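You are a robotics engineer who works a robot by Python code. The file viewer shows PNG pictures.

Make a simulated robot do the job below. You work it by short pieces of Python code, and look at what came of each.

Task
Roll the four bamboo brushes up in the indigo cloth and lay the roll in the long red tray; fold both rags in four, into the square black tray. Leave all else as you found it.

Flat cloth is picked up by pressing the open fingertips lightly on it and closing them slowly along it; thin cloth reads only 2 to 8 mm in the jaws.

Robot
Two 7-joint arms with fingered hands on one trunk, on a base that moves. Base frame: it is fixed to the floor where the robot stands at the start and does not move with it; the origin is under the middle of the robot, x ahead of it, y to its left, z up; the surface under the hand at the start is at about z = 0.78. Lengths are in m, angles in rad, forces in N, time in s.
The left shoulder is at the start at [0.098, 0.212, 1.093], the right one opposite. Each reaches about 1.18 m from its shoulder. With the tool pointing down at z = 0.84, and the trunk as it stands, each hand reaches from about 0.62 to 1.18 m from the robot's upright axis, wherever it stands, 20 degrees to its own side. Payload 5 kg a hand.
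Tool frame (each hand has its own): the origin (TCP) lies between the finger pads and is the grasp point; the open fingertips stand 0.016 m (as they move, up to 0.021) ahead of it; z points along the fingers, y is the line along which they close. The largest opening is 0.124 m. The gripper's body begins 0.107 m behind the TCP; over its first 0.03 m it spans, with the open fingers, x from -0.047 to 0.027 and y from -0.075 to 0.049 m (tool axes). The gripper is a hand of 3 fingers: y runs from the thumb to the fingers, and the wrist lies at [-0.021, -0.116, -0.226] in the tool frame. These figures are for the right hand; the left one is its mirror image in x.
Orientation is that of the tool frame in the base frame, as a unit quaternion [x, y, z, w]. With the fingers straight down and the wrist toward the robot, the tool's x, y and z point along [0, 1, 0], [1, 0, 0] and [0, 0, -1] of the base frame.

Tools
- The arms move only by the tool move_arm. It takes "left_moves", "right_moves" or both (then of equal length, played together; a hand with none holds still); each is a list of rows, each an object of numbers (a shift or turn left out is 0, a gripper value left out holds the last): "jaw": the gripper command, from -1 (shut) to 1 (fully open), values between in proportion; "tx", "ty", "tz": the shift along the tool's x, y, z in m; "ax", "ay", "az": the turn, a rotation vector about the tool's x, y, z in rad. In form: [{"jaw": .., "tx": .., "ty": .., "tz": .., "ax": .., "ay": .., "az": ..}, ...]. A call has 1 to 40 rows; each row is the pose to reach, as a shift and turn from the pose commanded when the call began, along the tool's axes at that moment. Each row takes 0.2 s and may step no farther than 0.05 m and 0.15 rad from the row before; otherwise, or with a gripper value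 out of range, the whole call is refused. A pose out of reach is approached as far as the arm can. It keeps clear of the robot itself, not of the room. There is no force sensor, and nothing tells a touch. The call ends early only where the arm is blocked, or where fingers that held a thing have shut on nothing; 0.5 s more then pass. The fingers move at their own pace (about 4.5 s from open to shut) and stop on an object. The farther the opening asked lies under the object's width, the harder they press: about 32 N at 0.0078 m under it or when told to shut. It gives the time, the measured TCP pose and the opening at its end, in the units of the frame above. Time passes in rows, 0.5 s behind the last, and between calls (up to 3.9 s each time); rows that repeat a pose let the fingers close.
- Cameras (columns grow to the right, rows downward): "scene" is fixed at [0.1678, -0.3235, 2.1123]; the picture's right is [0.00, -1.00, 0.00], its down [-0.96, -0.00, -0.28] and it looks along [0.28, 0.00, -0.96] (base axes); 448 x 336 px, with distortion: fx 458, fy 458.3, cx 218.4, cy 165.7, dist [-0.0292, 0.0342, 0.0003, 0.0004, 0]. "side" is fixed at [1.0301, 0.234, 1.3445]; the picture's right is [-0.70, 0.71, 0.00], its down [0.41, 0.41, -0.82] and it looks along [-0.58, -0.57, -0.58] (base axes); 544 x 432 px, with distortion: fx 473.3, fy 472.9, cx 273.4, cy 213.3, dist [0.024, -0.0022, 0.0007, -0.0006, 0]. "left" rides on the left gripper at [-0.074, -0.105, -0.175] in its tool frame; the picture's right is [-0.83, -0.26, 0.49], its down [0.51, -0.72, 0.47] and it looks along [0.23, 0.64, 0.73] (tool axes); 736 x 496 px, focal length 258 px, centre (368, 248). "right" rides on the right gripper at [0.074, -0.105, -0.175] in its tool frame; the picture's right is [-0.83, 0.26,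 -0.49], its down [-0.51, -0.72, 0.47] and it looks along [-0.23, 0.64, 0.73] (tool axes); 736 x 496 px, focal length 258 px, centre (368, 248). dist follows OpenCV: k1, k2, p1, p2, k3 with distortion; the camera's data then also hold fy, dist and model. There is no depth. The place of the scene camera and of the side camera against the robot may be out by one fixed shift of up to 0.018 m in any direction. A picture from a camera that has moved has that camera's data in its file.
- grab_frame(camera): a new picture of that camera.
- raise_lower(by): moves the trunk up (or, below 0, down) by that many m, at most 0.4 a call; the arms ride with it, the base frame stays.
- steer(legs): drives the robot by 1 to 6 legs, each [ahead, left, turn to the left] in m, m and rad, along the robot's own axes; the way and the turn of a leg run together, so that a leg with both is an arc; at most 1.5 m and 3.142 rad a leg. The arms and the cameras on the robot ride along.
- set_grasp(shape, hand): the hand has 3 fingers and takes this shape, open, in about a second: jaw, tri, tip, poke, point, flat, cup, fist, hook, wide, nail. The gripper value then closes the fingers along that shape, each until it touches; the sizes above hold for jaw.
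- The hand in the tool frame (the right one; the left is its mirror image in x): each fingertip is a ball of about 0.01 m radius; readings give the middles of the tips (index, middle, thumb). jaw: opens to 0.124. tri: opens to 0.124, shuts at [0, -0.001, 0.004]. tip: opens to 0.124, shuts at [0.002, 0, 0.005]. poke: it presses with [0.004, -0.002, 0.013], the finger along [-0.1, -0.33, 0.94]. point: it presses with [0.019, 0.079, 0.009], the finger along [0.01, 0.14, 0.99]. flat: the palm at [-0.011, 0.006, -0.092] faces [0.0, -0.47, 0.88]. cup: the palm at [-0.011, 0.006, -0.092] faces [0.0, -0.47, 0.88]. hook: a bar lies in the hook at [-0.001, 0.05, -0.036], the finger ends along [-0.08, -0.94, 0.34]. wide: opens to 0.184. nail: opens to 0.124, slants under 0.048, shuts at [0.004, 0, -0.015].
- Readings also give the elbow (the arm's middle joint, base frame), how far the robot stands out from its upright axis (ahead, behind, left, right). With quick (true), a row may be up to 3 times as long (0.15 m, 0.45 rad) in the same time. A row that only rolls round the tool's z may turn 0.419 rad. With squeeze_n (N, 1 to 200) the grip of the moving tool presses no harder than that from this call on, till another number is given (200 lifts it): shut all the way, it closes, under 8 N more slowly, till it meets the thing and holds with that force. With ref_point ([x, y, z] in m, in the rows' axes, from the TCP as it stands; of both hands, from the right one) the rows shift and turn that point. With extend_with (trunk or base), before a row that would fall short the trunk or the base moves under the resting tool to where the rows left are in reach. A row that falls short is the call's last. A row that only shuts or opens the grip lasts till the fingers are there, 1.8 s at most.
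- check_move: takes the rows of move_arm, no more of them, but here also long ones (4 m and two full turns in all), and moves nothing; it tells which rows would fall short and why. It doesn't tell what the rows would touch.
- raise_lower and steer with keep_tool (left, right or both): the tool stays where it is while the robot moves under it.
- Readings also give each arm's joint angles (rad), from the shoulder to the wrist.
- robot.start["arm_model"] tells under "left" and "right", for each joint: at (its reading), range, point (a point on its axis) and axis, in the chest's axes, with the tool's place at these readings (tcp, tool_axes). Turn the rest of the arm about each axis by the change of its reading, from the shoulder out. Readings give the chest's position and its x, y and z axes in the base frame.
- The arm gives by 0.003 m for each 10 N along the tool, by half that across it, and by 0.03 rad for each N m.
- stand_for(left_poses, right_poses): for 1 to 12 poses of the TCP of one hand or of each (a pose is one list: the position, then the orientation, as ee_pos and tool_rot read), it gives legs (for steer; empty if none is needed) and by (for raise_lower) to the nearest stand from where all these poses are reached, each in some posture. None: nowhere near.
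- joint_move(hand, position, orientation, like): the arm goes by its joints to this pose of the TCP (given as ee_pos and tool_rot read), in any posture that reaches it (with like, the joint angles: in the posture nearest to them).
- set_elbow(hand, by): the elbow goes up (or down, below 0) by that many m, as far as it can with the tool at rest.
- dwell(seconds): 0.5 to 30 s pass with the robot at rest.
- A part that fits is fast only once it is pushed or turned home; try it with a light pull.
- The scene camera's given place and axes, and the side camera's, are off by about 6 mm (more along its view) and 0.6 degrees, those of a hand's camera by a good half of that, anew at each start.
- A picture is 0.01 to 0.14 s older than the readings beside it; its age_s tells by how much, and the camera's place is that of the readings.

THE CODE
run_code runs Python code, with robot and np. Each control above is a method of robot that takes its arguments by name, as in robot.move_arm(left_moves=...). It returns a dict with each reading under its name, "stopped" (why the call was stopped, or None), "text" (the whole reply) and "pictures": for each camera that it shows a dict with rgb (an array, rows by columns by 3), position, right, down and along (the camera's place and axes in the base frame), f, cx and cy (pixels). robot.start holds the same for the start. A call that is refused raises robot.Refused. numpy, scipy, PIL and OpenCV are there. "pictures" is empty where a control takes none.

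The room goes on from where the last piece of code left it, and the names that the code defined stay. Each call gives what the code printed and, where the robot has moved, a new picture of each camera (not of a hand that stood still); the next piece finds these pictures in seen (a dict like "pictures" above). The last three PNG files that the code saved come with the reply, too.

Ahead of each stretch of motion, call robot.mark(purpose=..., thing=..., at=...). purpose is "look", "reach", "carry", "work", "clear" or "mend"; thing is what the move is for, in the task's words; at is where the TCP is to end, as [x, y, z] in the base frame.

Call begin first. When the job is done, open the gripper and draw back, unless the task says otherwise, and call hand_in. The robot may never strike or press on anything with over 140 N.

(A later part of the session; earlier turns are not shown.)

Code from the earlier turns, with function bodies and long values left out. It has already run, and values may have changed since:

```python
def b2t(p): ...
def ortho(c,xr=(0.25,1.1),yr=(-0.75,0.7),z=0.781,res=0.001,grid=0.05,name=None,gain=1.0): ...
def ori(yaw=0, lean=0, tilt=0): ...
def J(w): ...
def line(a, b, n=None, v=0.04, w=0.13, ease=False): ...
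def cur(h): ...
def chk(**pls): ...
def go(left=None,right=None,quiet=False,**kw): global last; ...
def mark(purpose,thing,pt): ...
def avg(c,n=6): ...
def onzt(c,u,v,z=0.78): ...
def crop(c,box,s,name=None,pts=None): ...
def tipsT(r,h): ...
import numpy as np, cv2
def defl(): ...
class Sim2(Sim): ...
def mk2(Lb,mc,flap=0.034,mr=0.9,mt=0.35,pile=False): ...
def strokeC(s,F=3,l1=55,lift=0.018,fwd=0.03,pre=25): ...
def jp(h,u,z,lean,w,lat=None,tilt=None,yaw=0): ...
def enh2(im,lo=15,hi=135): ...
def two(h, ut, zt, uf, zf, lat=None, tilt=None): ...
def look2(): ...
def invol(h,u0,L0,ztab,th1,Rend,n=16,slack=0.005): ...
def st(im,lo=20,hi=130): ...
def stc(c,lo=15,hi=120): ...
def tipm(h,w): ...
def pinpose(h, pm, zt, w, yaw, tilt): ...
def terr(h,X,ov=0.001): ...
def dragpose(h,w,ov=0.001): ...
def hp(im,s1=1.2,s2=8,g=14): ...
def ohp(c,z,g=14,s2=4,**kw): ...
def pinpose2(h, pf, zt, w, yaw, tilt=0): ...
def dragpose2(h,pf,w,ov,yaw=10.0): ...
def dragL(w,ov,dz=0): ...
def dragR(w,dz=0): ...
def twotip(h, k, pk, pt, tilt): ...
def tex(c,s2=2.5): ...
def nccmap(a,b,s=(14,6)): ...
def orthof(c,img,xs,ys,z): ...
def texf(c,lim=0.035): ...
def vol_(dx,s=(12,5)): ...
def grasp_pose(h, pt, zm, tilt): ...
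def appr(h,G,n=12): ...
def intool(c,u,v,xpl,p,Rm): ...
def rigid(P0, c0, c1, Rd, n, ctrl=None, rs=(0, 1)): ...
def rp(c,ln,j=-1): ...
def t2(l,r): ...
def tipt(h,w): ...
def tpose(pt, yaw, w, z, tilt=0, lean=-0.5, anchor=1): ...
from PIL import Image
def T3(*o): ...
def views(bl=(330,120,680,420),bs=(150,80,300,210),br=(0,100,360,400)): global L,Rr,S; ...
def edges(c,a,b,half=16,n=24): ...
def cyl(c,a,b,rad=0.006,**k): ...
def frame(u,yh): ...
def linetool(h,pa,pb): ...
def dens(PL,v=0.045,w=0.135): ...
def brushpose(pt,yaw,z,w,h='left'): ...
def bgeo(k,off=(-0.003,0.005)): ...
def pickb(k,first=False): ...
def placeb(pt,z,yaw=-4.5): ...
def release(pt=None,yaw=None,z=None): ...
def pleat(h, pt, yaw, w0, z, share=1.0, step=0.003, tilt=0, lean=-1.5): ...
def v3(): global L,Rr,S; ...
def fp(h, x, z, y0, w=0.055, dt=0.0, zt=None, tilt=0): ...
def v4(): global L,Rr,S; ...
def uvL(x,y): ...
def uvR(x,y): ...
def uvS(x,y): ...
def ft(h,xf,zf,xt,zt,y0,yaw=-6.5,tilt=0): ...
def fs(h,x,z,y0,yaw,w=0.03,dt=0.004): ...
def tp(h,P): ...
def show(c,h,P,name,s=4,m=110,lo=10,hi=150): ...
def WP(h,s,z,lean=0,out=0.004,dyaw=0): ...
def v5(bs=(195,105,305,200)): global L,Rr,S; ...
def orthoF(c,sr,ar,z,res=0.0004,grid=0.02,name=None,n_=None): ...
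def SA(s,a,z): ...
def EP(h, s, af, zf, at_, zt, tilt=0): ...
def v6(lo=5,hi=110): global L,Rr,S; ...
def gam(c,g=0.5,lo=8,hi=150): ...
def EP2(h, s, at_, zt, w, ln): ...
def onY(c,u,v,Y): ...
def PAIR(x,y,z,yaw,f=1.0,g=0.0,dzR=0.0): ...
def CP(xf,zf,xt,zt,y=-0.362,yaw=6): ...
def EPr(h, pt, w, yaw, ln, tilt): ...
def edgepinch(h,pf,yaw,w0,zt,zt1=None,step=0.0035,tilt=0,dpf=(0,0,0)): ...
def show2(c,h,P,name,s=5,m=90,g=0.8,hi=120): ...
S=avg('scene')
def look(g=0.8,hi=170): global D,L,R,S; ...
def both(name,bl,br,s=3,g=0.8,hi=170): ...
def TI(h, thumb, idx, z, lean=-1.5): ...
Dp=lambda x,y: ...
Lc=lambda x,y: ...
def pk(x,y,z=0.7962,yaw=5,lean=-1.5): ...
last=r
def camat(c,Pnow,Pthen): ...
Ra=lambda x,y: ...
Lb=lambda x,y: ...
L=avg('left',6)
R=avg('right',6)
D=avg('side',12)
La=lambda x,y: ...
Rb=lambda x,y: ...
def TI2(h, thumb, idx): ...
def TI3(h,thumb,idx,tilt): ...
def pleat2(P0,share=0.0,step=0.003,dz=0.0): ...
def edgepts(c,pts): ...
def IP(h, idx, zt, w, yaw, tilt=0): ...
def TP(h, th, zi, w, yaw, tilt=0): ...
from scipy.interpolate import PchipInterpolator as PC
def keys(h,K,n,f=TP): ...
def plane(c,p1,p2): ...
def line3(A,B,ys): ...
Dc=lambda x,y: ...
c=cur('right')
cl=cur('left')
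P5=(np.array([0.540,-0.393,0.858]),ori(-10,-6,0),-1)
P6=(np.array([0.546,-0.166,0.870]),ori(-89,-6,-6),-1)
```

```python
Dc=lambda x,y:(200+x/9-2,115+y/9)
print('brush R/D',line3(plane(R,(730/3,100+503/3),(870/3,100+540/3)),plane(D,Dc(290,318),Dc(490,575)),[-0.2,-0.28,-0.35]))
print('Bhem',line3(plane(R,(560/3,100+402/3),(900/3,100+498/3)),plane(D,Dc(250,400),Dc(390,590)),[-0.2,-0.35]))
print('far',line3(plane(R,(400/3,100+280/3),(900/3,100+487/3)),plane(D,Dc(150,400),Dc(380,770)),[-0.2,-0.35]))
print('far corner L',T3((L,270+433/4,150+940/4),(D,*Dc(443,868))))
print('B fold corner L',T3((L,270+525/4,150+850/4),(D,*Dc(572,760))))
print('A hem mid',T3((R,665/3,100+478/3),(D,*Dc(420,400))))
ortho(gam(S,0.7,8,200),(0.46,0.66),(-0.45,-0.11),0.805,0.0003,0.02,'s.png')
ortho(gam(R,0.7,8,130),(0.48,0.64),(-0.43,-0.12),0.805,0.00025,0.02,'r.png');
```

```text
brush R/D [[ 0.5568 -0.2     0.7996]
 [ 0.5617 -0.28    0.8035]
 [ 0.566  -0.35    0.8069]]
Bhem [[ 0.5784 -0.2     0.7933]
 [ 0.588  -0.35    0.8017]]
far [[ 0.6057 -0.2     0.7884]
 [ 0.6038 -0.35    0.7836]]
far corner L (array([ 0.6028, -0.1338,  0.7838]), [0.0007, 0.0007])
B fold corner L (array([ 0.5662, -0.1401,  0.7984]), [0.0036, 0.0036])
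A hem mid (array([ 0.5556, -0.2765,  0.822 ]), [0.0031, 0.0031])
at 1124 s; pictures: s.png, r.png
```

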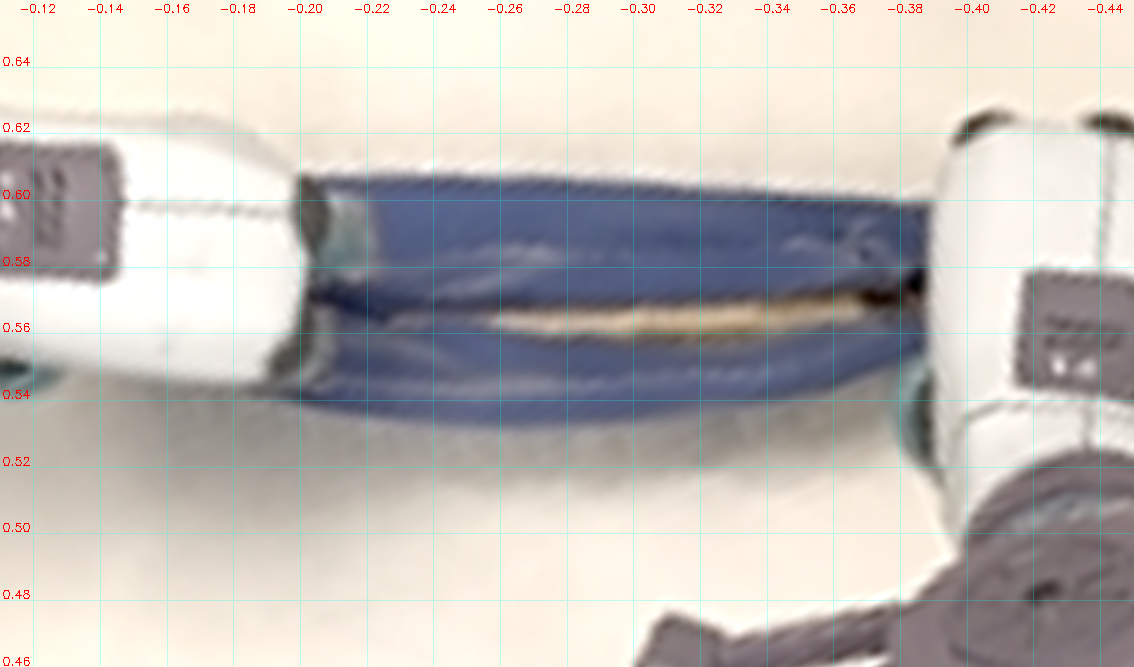

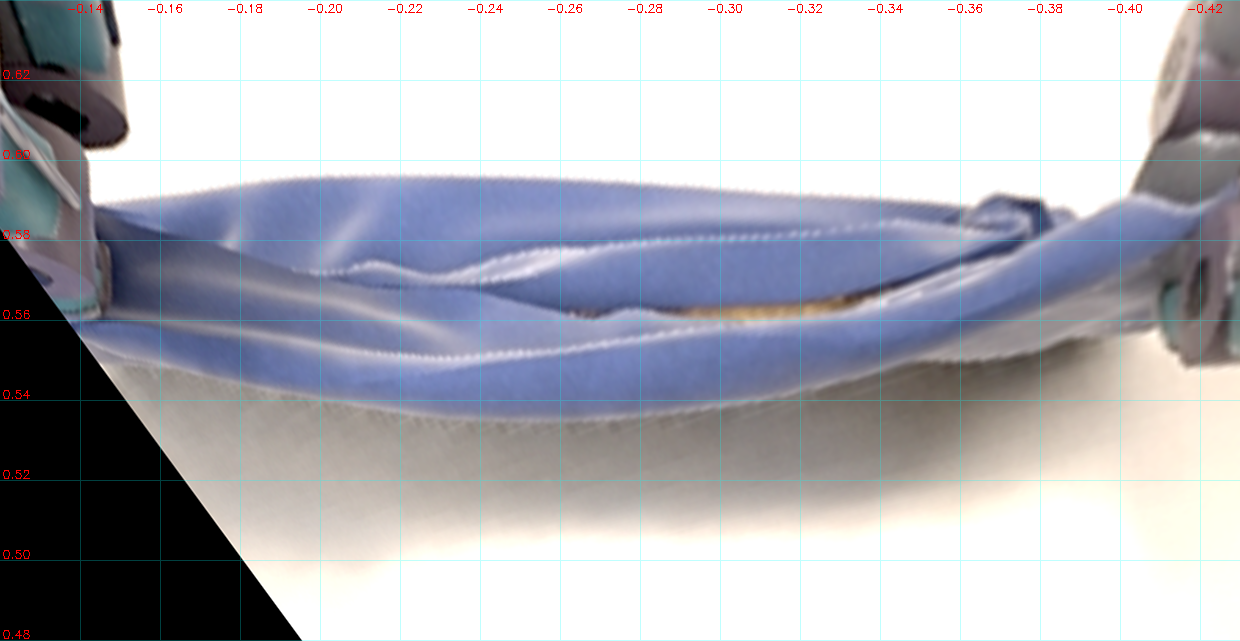

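```python
def pinchoff(h):
    t=np.array(last[h+'_fingertips']);return (t[0]+t[2])/2
offR=pinchoff('right');offL=pinchoff('left')
def PPr(x,y,z,yaw,ln,tilt=0):
    Rm=ori(yaw,ln,tilt);return (np.array([x,y,z])-Rm@offR,Rm,-1)
def PPl(x,y,z,yaw,ln,tilt=0):
    Rm=ori(yaw,ln,tilt);return (np.array([x,y,z])-Rm@offL,Rm,-1)
c=cur('right');cl=cur('left')
pr0=c[0]+c[1]@offR;pl0=cl[0]+cl[1]@offL;print(pr0,pl0)
def spl(K,n,f):
    K=np.array(K,float);s=PC(K[:,0],K[:,1:]);e=lambda s:0.5*s+0.5*s*s*(3-2*s)
    return [f(*s(K[0,0]+(K[-1,0]-K[0,0])*e(i/n))) for i in range(1,n+1)]
KR=[(0,*pr0,-10,-6),(1,0.562,pr0[1],0.858,-9,-12),(2,0.584,pr0[1],0.850,-8,-18),(3,0.598,pr0[1],0.837,-8,-22)]
KL=[(0,*pl0,-89,-6,-6),(1,0.569,pl0[1]+0.001,0.866,-89,-6,-12),(2,0.591,pl0[1]+0.002,0.855,-89,-6,-18),(3,0.605,pl0[1]+0.003,0.840,-89,-6,-22)]
pr=spl(KR,12,PPr);pl=spl(KL,12,PPl)
chk(left=pl,right=pr)
mark('work','indigo cloth',pr[-1][0])
go(left=pl,right=pr)
look()
crop(gam(R,0.7,8,130),(0,100,450,420),3,'r.png')
crop(gam(L,0.7,8,110),(270,150,470,450),4,'l.png')
crop(gam(D,0.7,8,160),(190,115,295,220),9,'d.png');
```

```text
[ 0.5425 -0.3908  0.8561] [ 0.5416 -0.1701  0.867 ]
CHECK every row is in reach
left fingertips at the last pose, as now bent (base frame): [[0.48, -0.402, 0.838], [0.502, -0.407, 0.848], [0.493, -0.389, 0.841]]
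right fingertips at the last pose, as now bent (base frame): [[0.4, -0.597, 0.838], [0.383, -0.614, 0.838], [0.383, -0.598, 0.836]]
t 1131.2 left at [ 0.6081 -0.1628  0.8444] err mm [-0.2  0.1  0.3] rot [-0.004 -0.005  0.005] w 0.0036 tips [[-0.0086, 0.0122, 0.004], [0.0149, 0.0089, 0.003], [-0.001, -0.0049, 0.0018]]
t 1131.2 right at [ 0.5949 -0.3928  0.8388] err mm [-0.2  0.3  0.5] rot [-0.003  0.002 -0.002] w 0.0 tips [[0.007, 0.0088, 0.0051], [-0.0145, 0.0045, 0.002], [-0.0025, -0.0056, 0.0007]]
at 1134 s; pictures: scene, right, left, side, r.png, l.png, d.png
```

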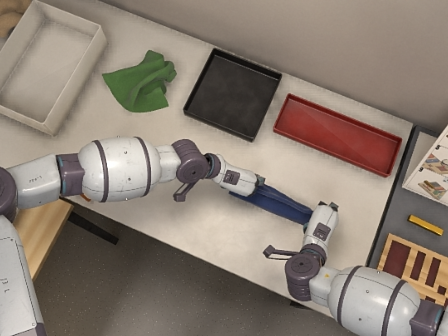

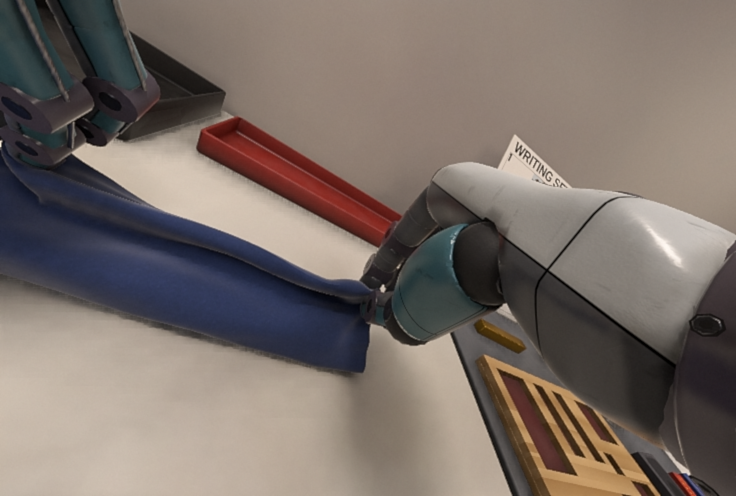

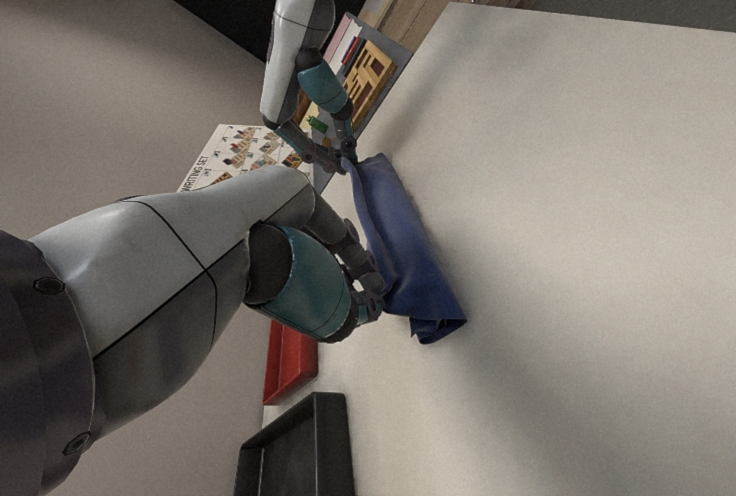

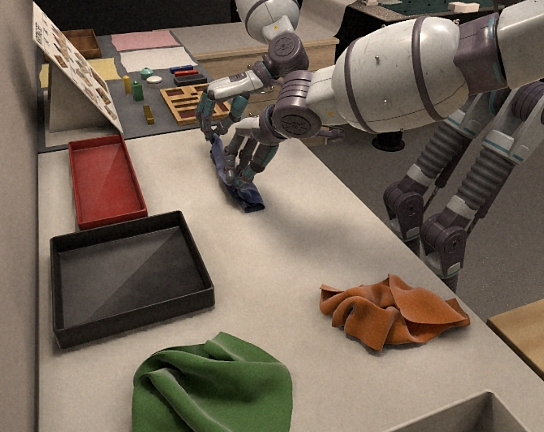

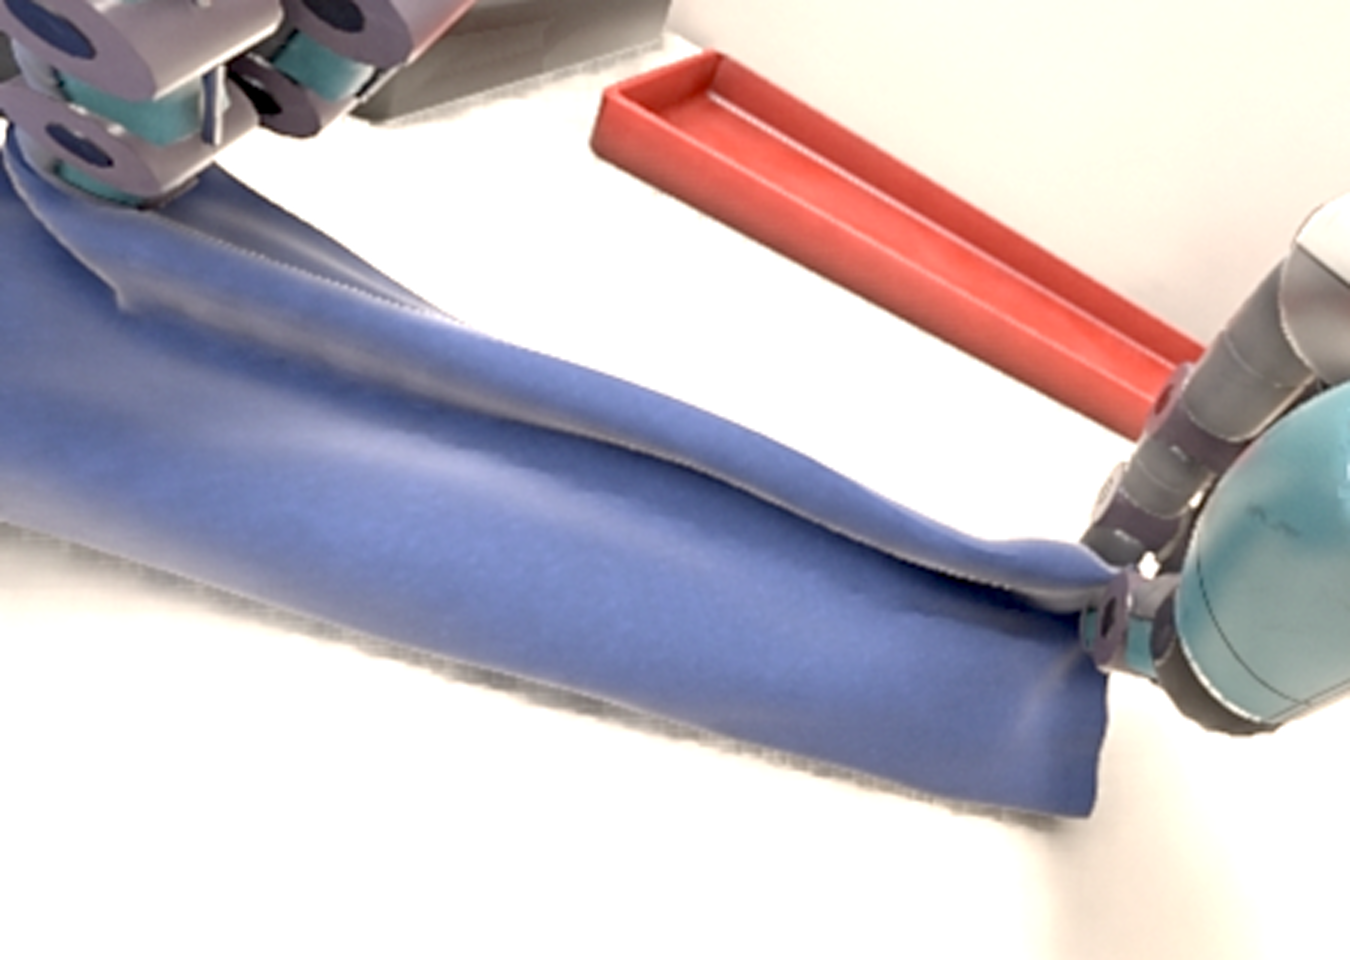

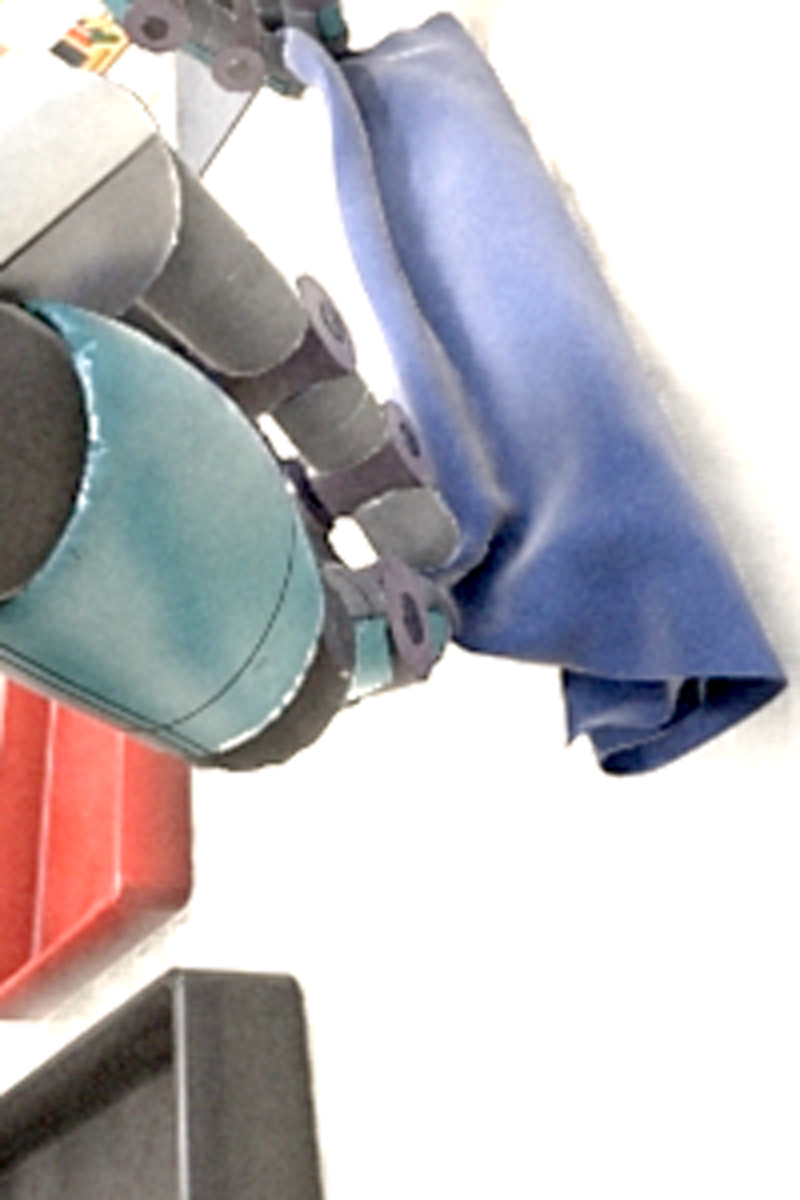

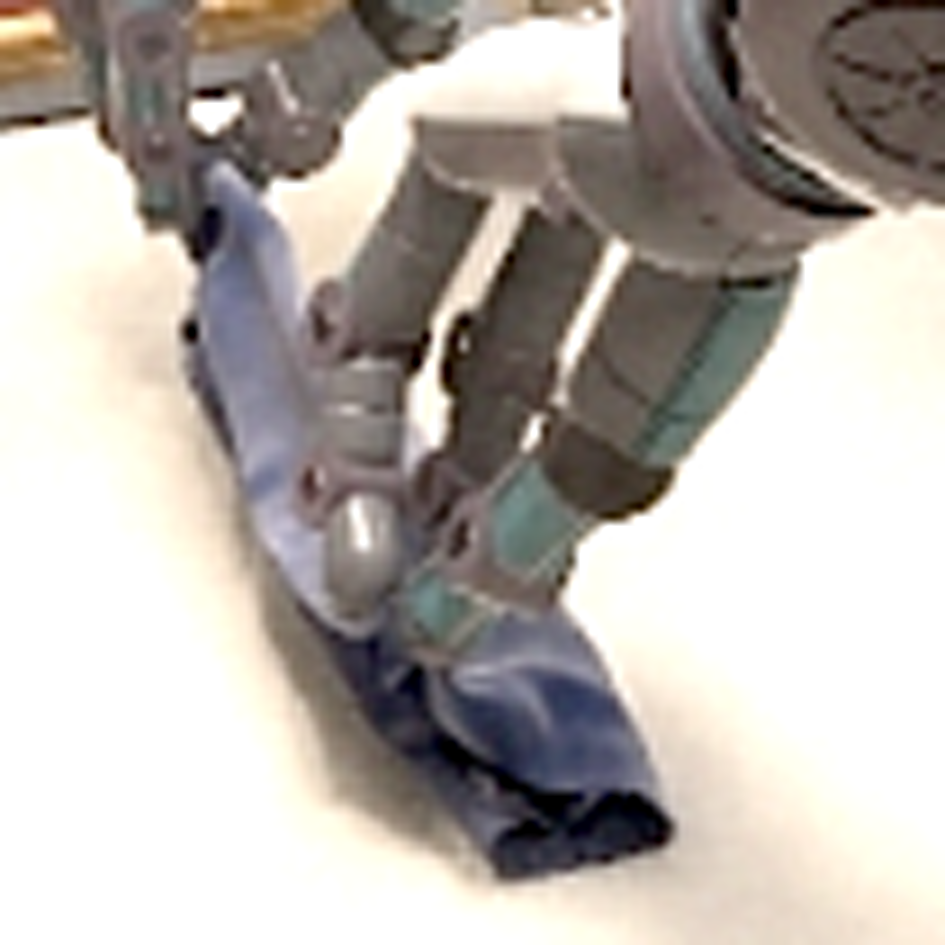

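```python
Dc=lambda x,y:(190+x/9-2,115+y/9)
print('near corner L',T3((L,270+787/4,150+683/4),(D,*Dc(675,830))))
print('far corner L',T3((L,270+610/4,150+772/4),(D,*Dc(498,875))))
print('near corner R',T3((L,270+450/4,150+14/4),(R,1088/3,100+817/3)))
print('near sil',line3(plane(R,(400/3,100+640/3),(900/3,100+778/3)),plane(L,(270+520/4,150+125/4),(270+690/4,150+490/4)),[-0.2,-0.28,-0.35]))
print('hem left',T3((R,300/3,100+225/3),(D,*Dc(320,615))))
for x,y in [(198,290),(215,400),(245,510),(290,590),(340,635)]:
    print([onzt(D,*Dc(x,y),z).round(3).tolist() for z in (0.80,0.815)])
ortho(gam(S,0.7,8,200),(0.48,0.68),(-0.45,-0.11),0.815,0.0003,0.02,'s.png');
```

```text
near corner L (array([ 0.5659, -0.1348,  0.7824]), [0.003, 0.003])
far corner L (array([ 0.6109, -0.1364,  0.7827]), [0.0001, 0.0001])
near corner R (array([ 0.5649, -0.4144,  0.79  ]), [0.0004, 0.0004])
near sil [[ 0.5788 -0.2     0.7541]
 [ 0.5684 -0.28    0.773 ]
 [ 0.5593 -0.35    0.7895]]
hem left (array([ 0.6294, -0.1904,  0.8223]), [0.0058, 0.0058])
[[0.604, -0.409, 0.8], [0.611, -0.381, 0.815]]
[[0.617, -0.347, 0.8], [0.624, -0.32, 0.815]]
[[0.626, -0.289, 0.8], [0.632, -0.263, 0.815]]
[[0.626, -0.247, 0.8], [0.632, -0.223, 0.815]]
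[[0.621, -0.223, 0.8], [0.627, -0.199, 0.815]]
at 1134 s; pictures: s.png
```

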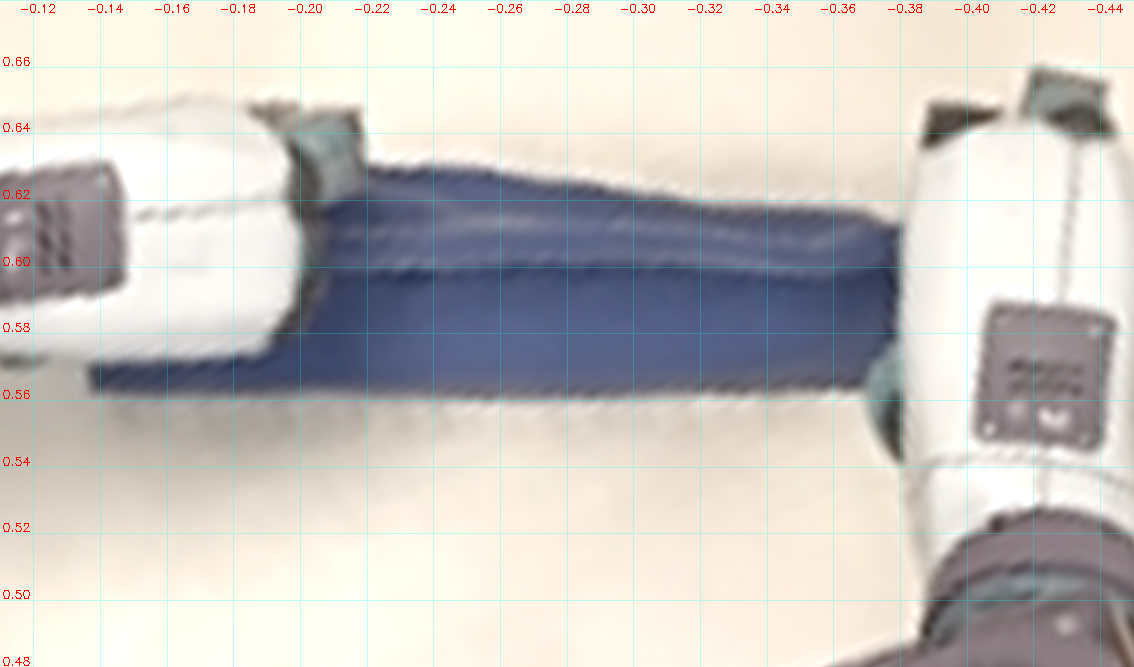

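```python
c=cur('right');cl=cur('left')
pr0=c[0]+c[1]@offR;pl0=cl[0]+cl[1]@offL
KR=[(0,*pr0,-8,-22),(1,0.608,pr0[1],0.822,-8,-25),(2,0.613,pr0[1]+0.001,0.804,-8,-26)]
KL=[(0,*pl0,-89,-6,-22),(1,0.616,pl0[1]+0.001,0.824,-89,-6,-25),(2,0.621,pl0[1]+0.001,0.806,-89,-6,-26)]
pr=spl(KR,9,PPr);pl=spl(KL,9,PPl)
print(tp('left',pl[-1]),tp('right',pr[-1]))
mark('work','indigo cloth',pr[-1][0])
go(left=pl,right=pr)
look()
crop(gam(R,0.7,8,130),(0,100,450,420),3,'r.png')
ortho(gam(S,0.7,8,200),(0.50,0.70),(-0.45,-0.11),0.795,0.0003,0.02,'s.png')
crop(gam(D,0.7,8,160),(180,120,285,225),9,'d.png');
```

```text
[[ 0.6183 -0.1723  0.8029]
 [ 0.641  -0.1713  0.814 ]
 [ 0.6255 -0.1513  0.8056]] [[ 0.6219 -0.3846  0.8048]
 [ 0.6188 -0.4097  0.805 ]
 [ 0.602  -0.3909  0.7967]]
t 1136.3 left at [ 0.6236 -0.1615  0.8108] err mm [-0.4  0.4  0.5] rot [-0.001 -0.001  0.005] w 0.0038 tips [[-0.0086, 0.0122, 0.004], [0.0149, 0.0089, 0.003], [-0.001, -0.0049, 0.0018]]
t 1136.3 right at [ 0.6099 -0.3913  0.8054] err mm [-0.1  0.7  0.3] rot [-0.001 -0.    -0.005] w 0.0 tips [[0.007, 0.0088, 0.0051], [-0.0153, 0.0027, 0.0017], [-0.0025, -0.0056, 0.0007]]
at 1139 s; pictures: scene, right, left, side, r.png, s.png, d.png
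```

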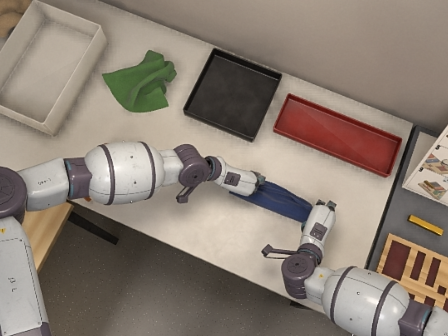

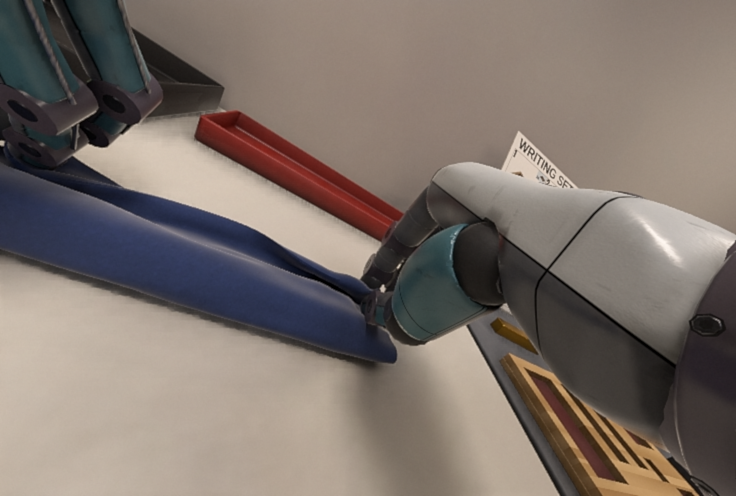

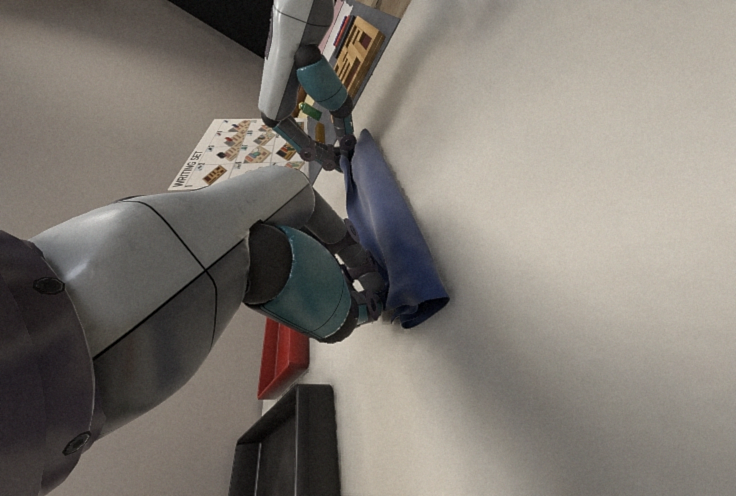

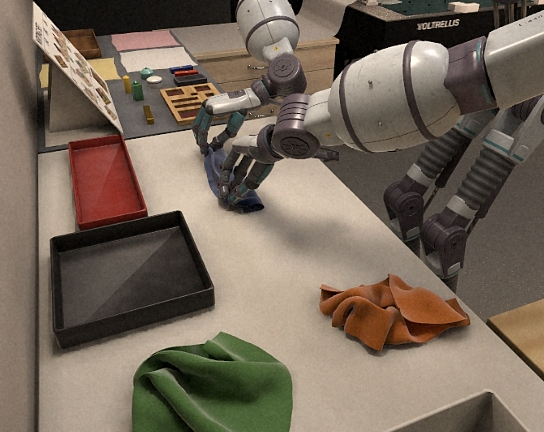

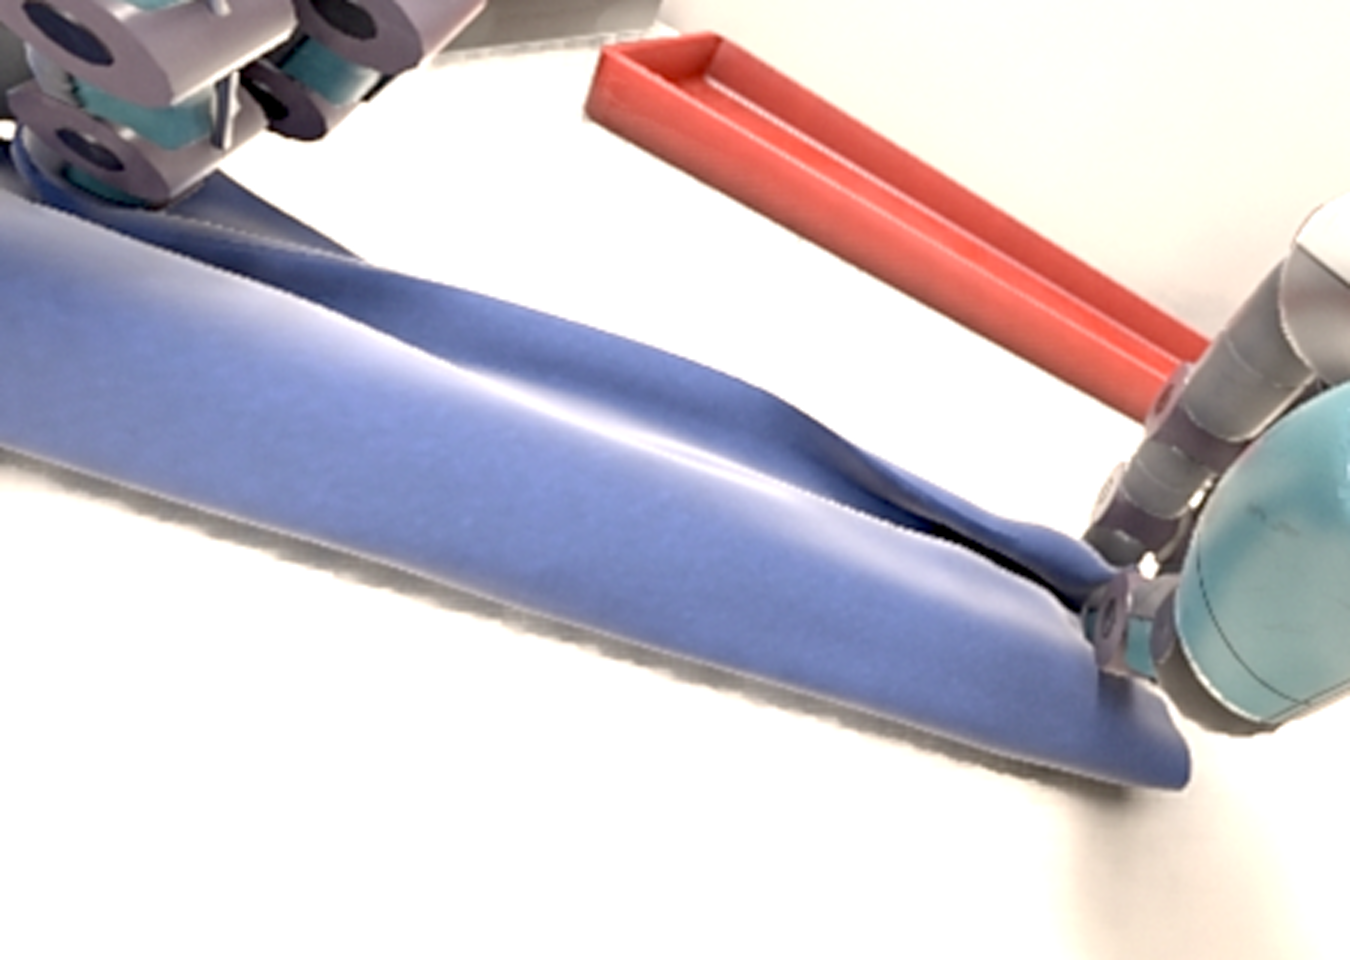

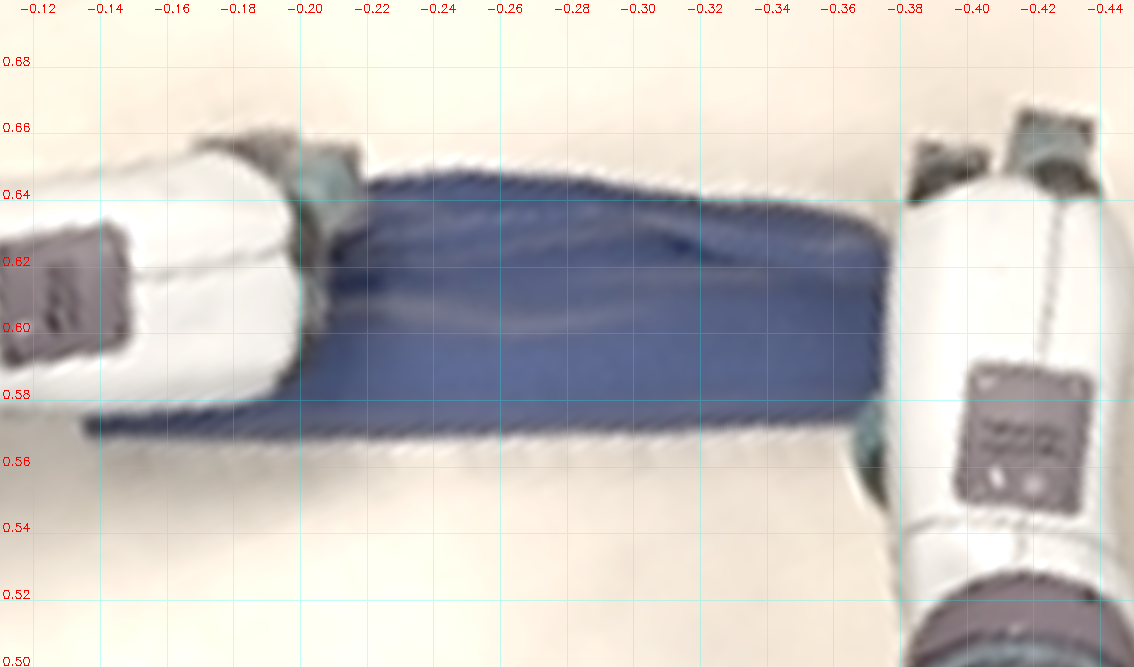

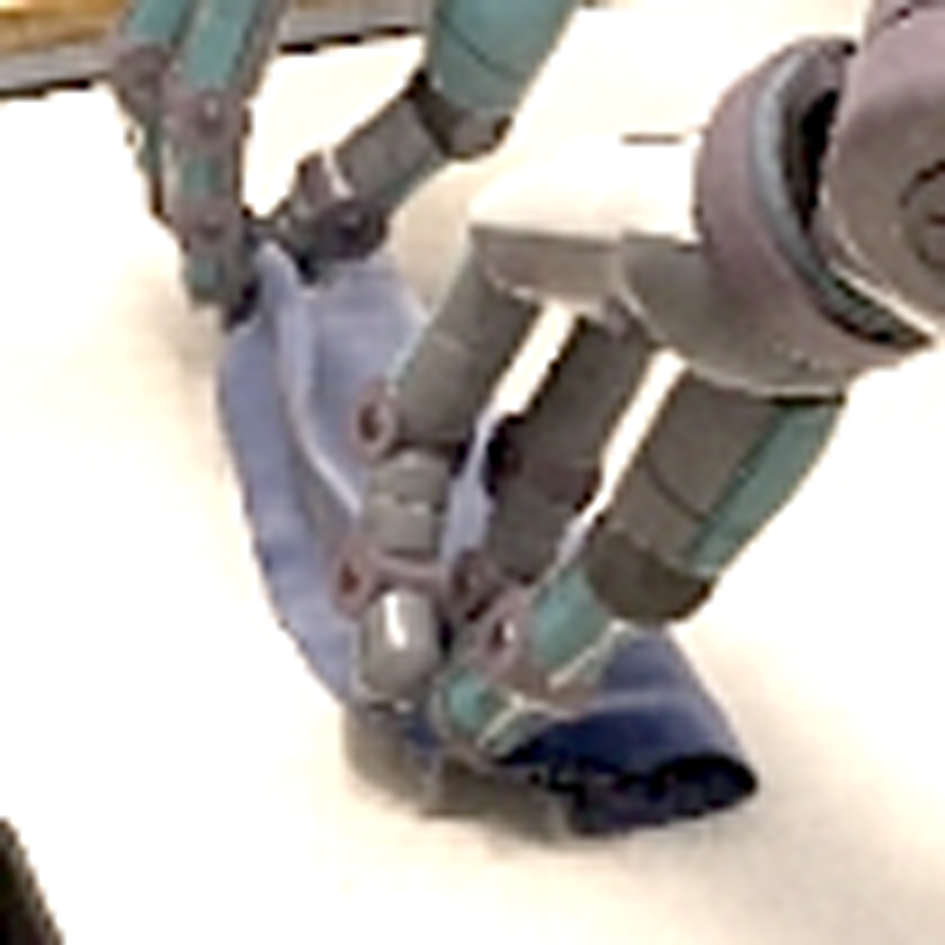

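```python
tR=tp('right',cur('right'));tL=tp('left',cur('left'))
K=[(0,*tR[2],tR[0][2],0.0,-8),(3,*tR[2],0.800,0.012,-8),(8,*tR[2],0.797,0.036,-8)]
pr=keys('right',K,8)
cl=cur('left');pl=[]
for w in np.linspace(0,0.028,9)[1:]:
    pl.append((tL[0]-cl[1]@tipm('left',w)[0],cl[1],J(w)))
mark('clear','indigo cloth',pr[-1][0])
go(left=pl,right=pr)
look()
crop(gam(R,0.7,8,130),(0,100,450,420),3,'r.png')
crop(gam(L,0.7,8,110),(290,110,490,380),4,'l.png')
crop(gam(D,0.7,8,160),(180,120,285,225),9,'d.png');
```

```text
Traceback (most recent call last):
  File "code347", line 8, in <module>
    go(left=pl,right=pr)
    ~~^^^^^^^^^^^^^^^^^^
  File "code7", line 50, in go
    r=robot.move_arm(**{h+'_moves':torows(h,v) for h,v in part.items()},**kw);last=r
Refused: row 1 steps farther than a row can; nothing moved
at 1139 s; pictures: scene, side
```

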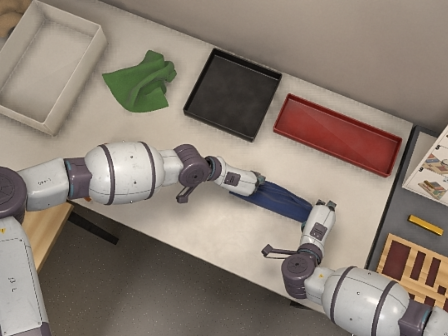

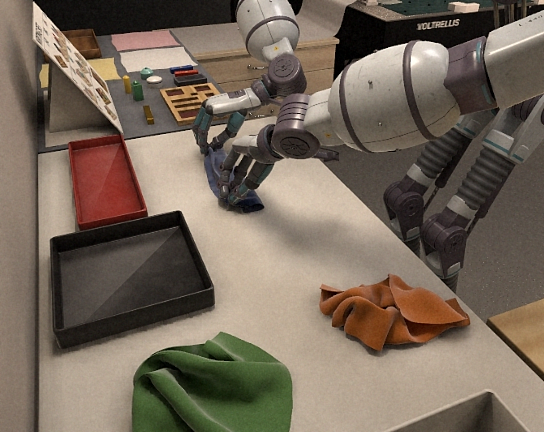

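```python
pr=[EPr('right',tR[2]+[0,0,0.001*s],0.036*s,-8,-26+24*min(1,1.5*s),0) for s in np.linspace(0,1,9)[1:]]
for p in pr: print(tp('right',p).round(3).tolist())
go(left=pl,right=pr)
look()
crop(gam(R,0.7,8,130),(0,100,450,420),3,'r.png')
crop(gam(L,0.7,8,110),(290,110,490,380),4,'l.png')
crop(gam(D,0.7,8,160),(180,120,285,225),9,'d.png');
```

```text
[[0.627, -0.385, 0.805], [0.624, -0.41, 0.805], [0.602, -0.391, 0.797]]
[[0.631, -0.386, 0.805], [0.628, -0.411, 0.805], [0.602, -0.391, 0.797]]
[[0.636, -0.387, 0.803], [0.633, -0.412, 0.804], [0.602, -0.391, 0.797]]
[[0.641, -0.387, 0.802], [0.638, -0.412, 0.802], [0.602, -0.391, 0.797]]
[[0.646, -0.388, 0.799], [0.643, -0.413, 0.799], [0.602, -0.391, 0.797]]
[[0.65, -0.389, 0.798], [0.647, -0.414, 0.798], [0.602, -0.391, 0.797]]
[[0.655, -0.389, 0.798], [0.652, -0.414, 0.798], [0.602, -0.391, 0.798]]
[[0.659, -0.39, 0.798], [0.656, -0.415, 0.799], [0.602, -0.391, 0.798]]
t 1141.4 left at [ 0.6234 -0.1483  0.8088] err mm [-0.3 -0.3 -0. ] rot [ 0.002 -0.001  0.004] w 0.0289 tips [[-0.0095, 0.0243, 0.0043], [0.0152, 0.0235, 0.0051], [-0.0001, -0.025, 0.0032]]
t 1141.4 right at [ 0.6299 -0.3949  0.8026] err mm [-0.6  0.   0.1] rot [ 0.001 -0.    -0.003] w 0.0345 tips [[0.0086, 0.0269, 0.0051], [-0.0148, 0.0286, 0.0057], [-0.0002, -0.0277, 0.0024]]
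at 1141 s; pictures: scene, right, left, side, r.png, l.png, d.png
```

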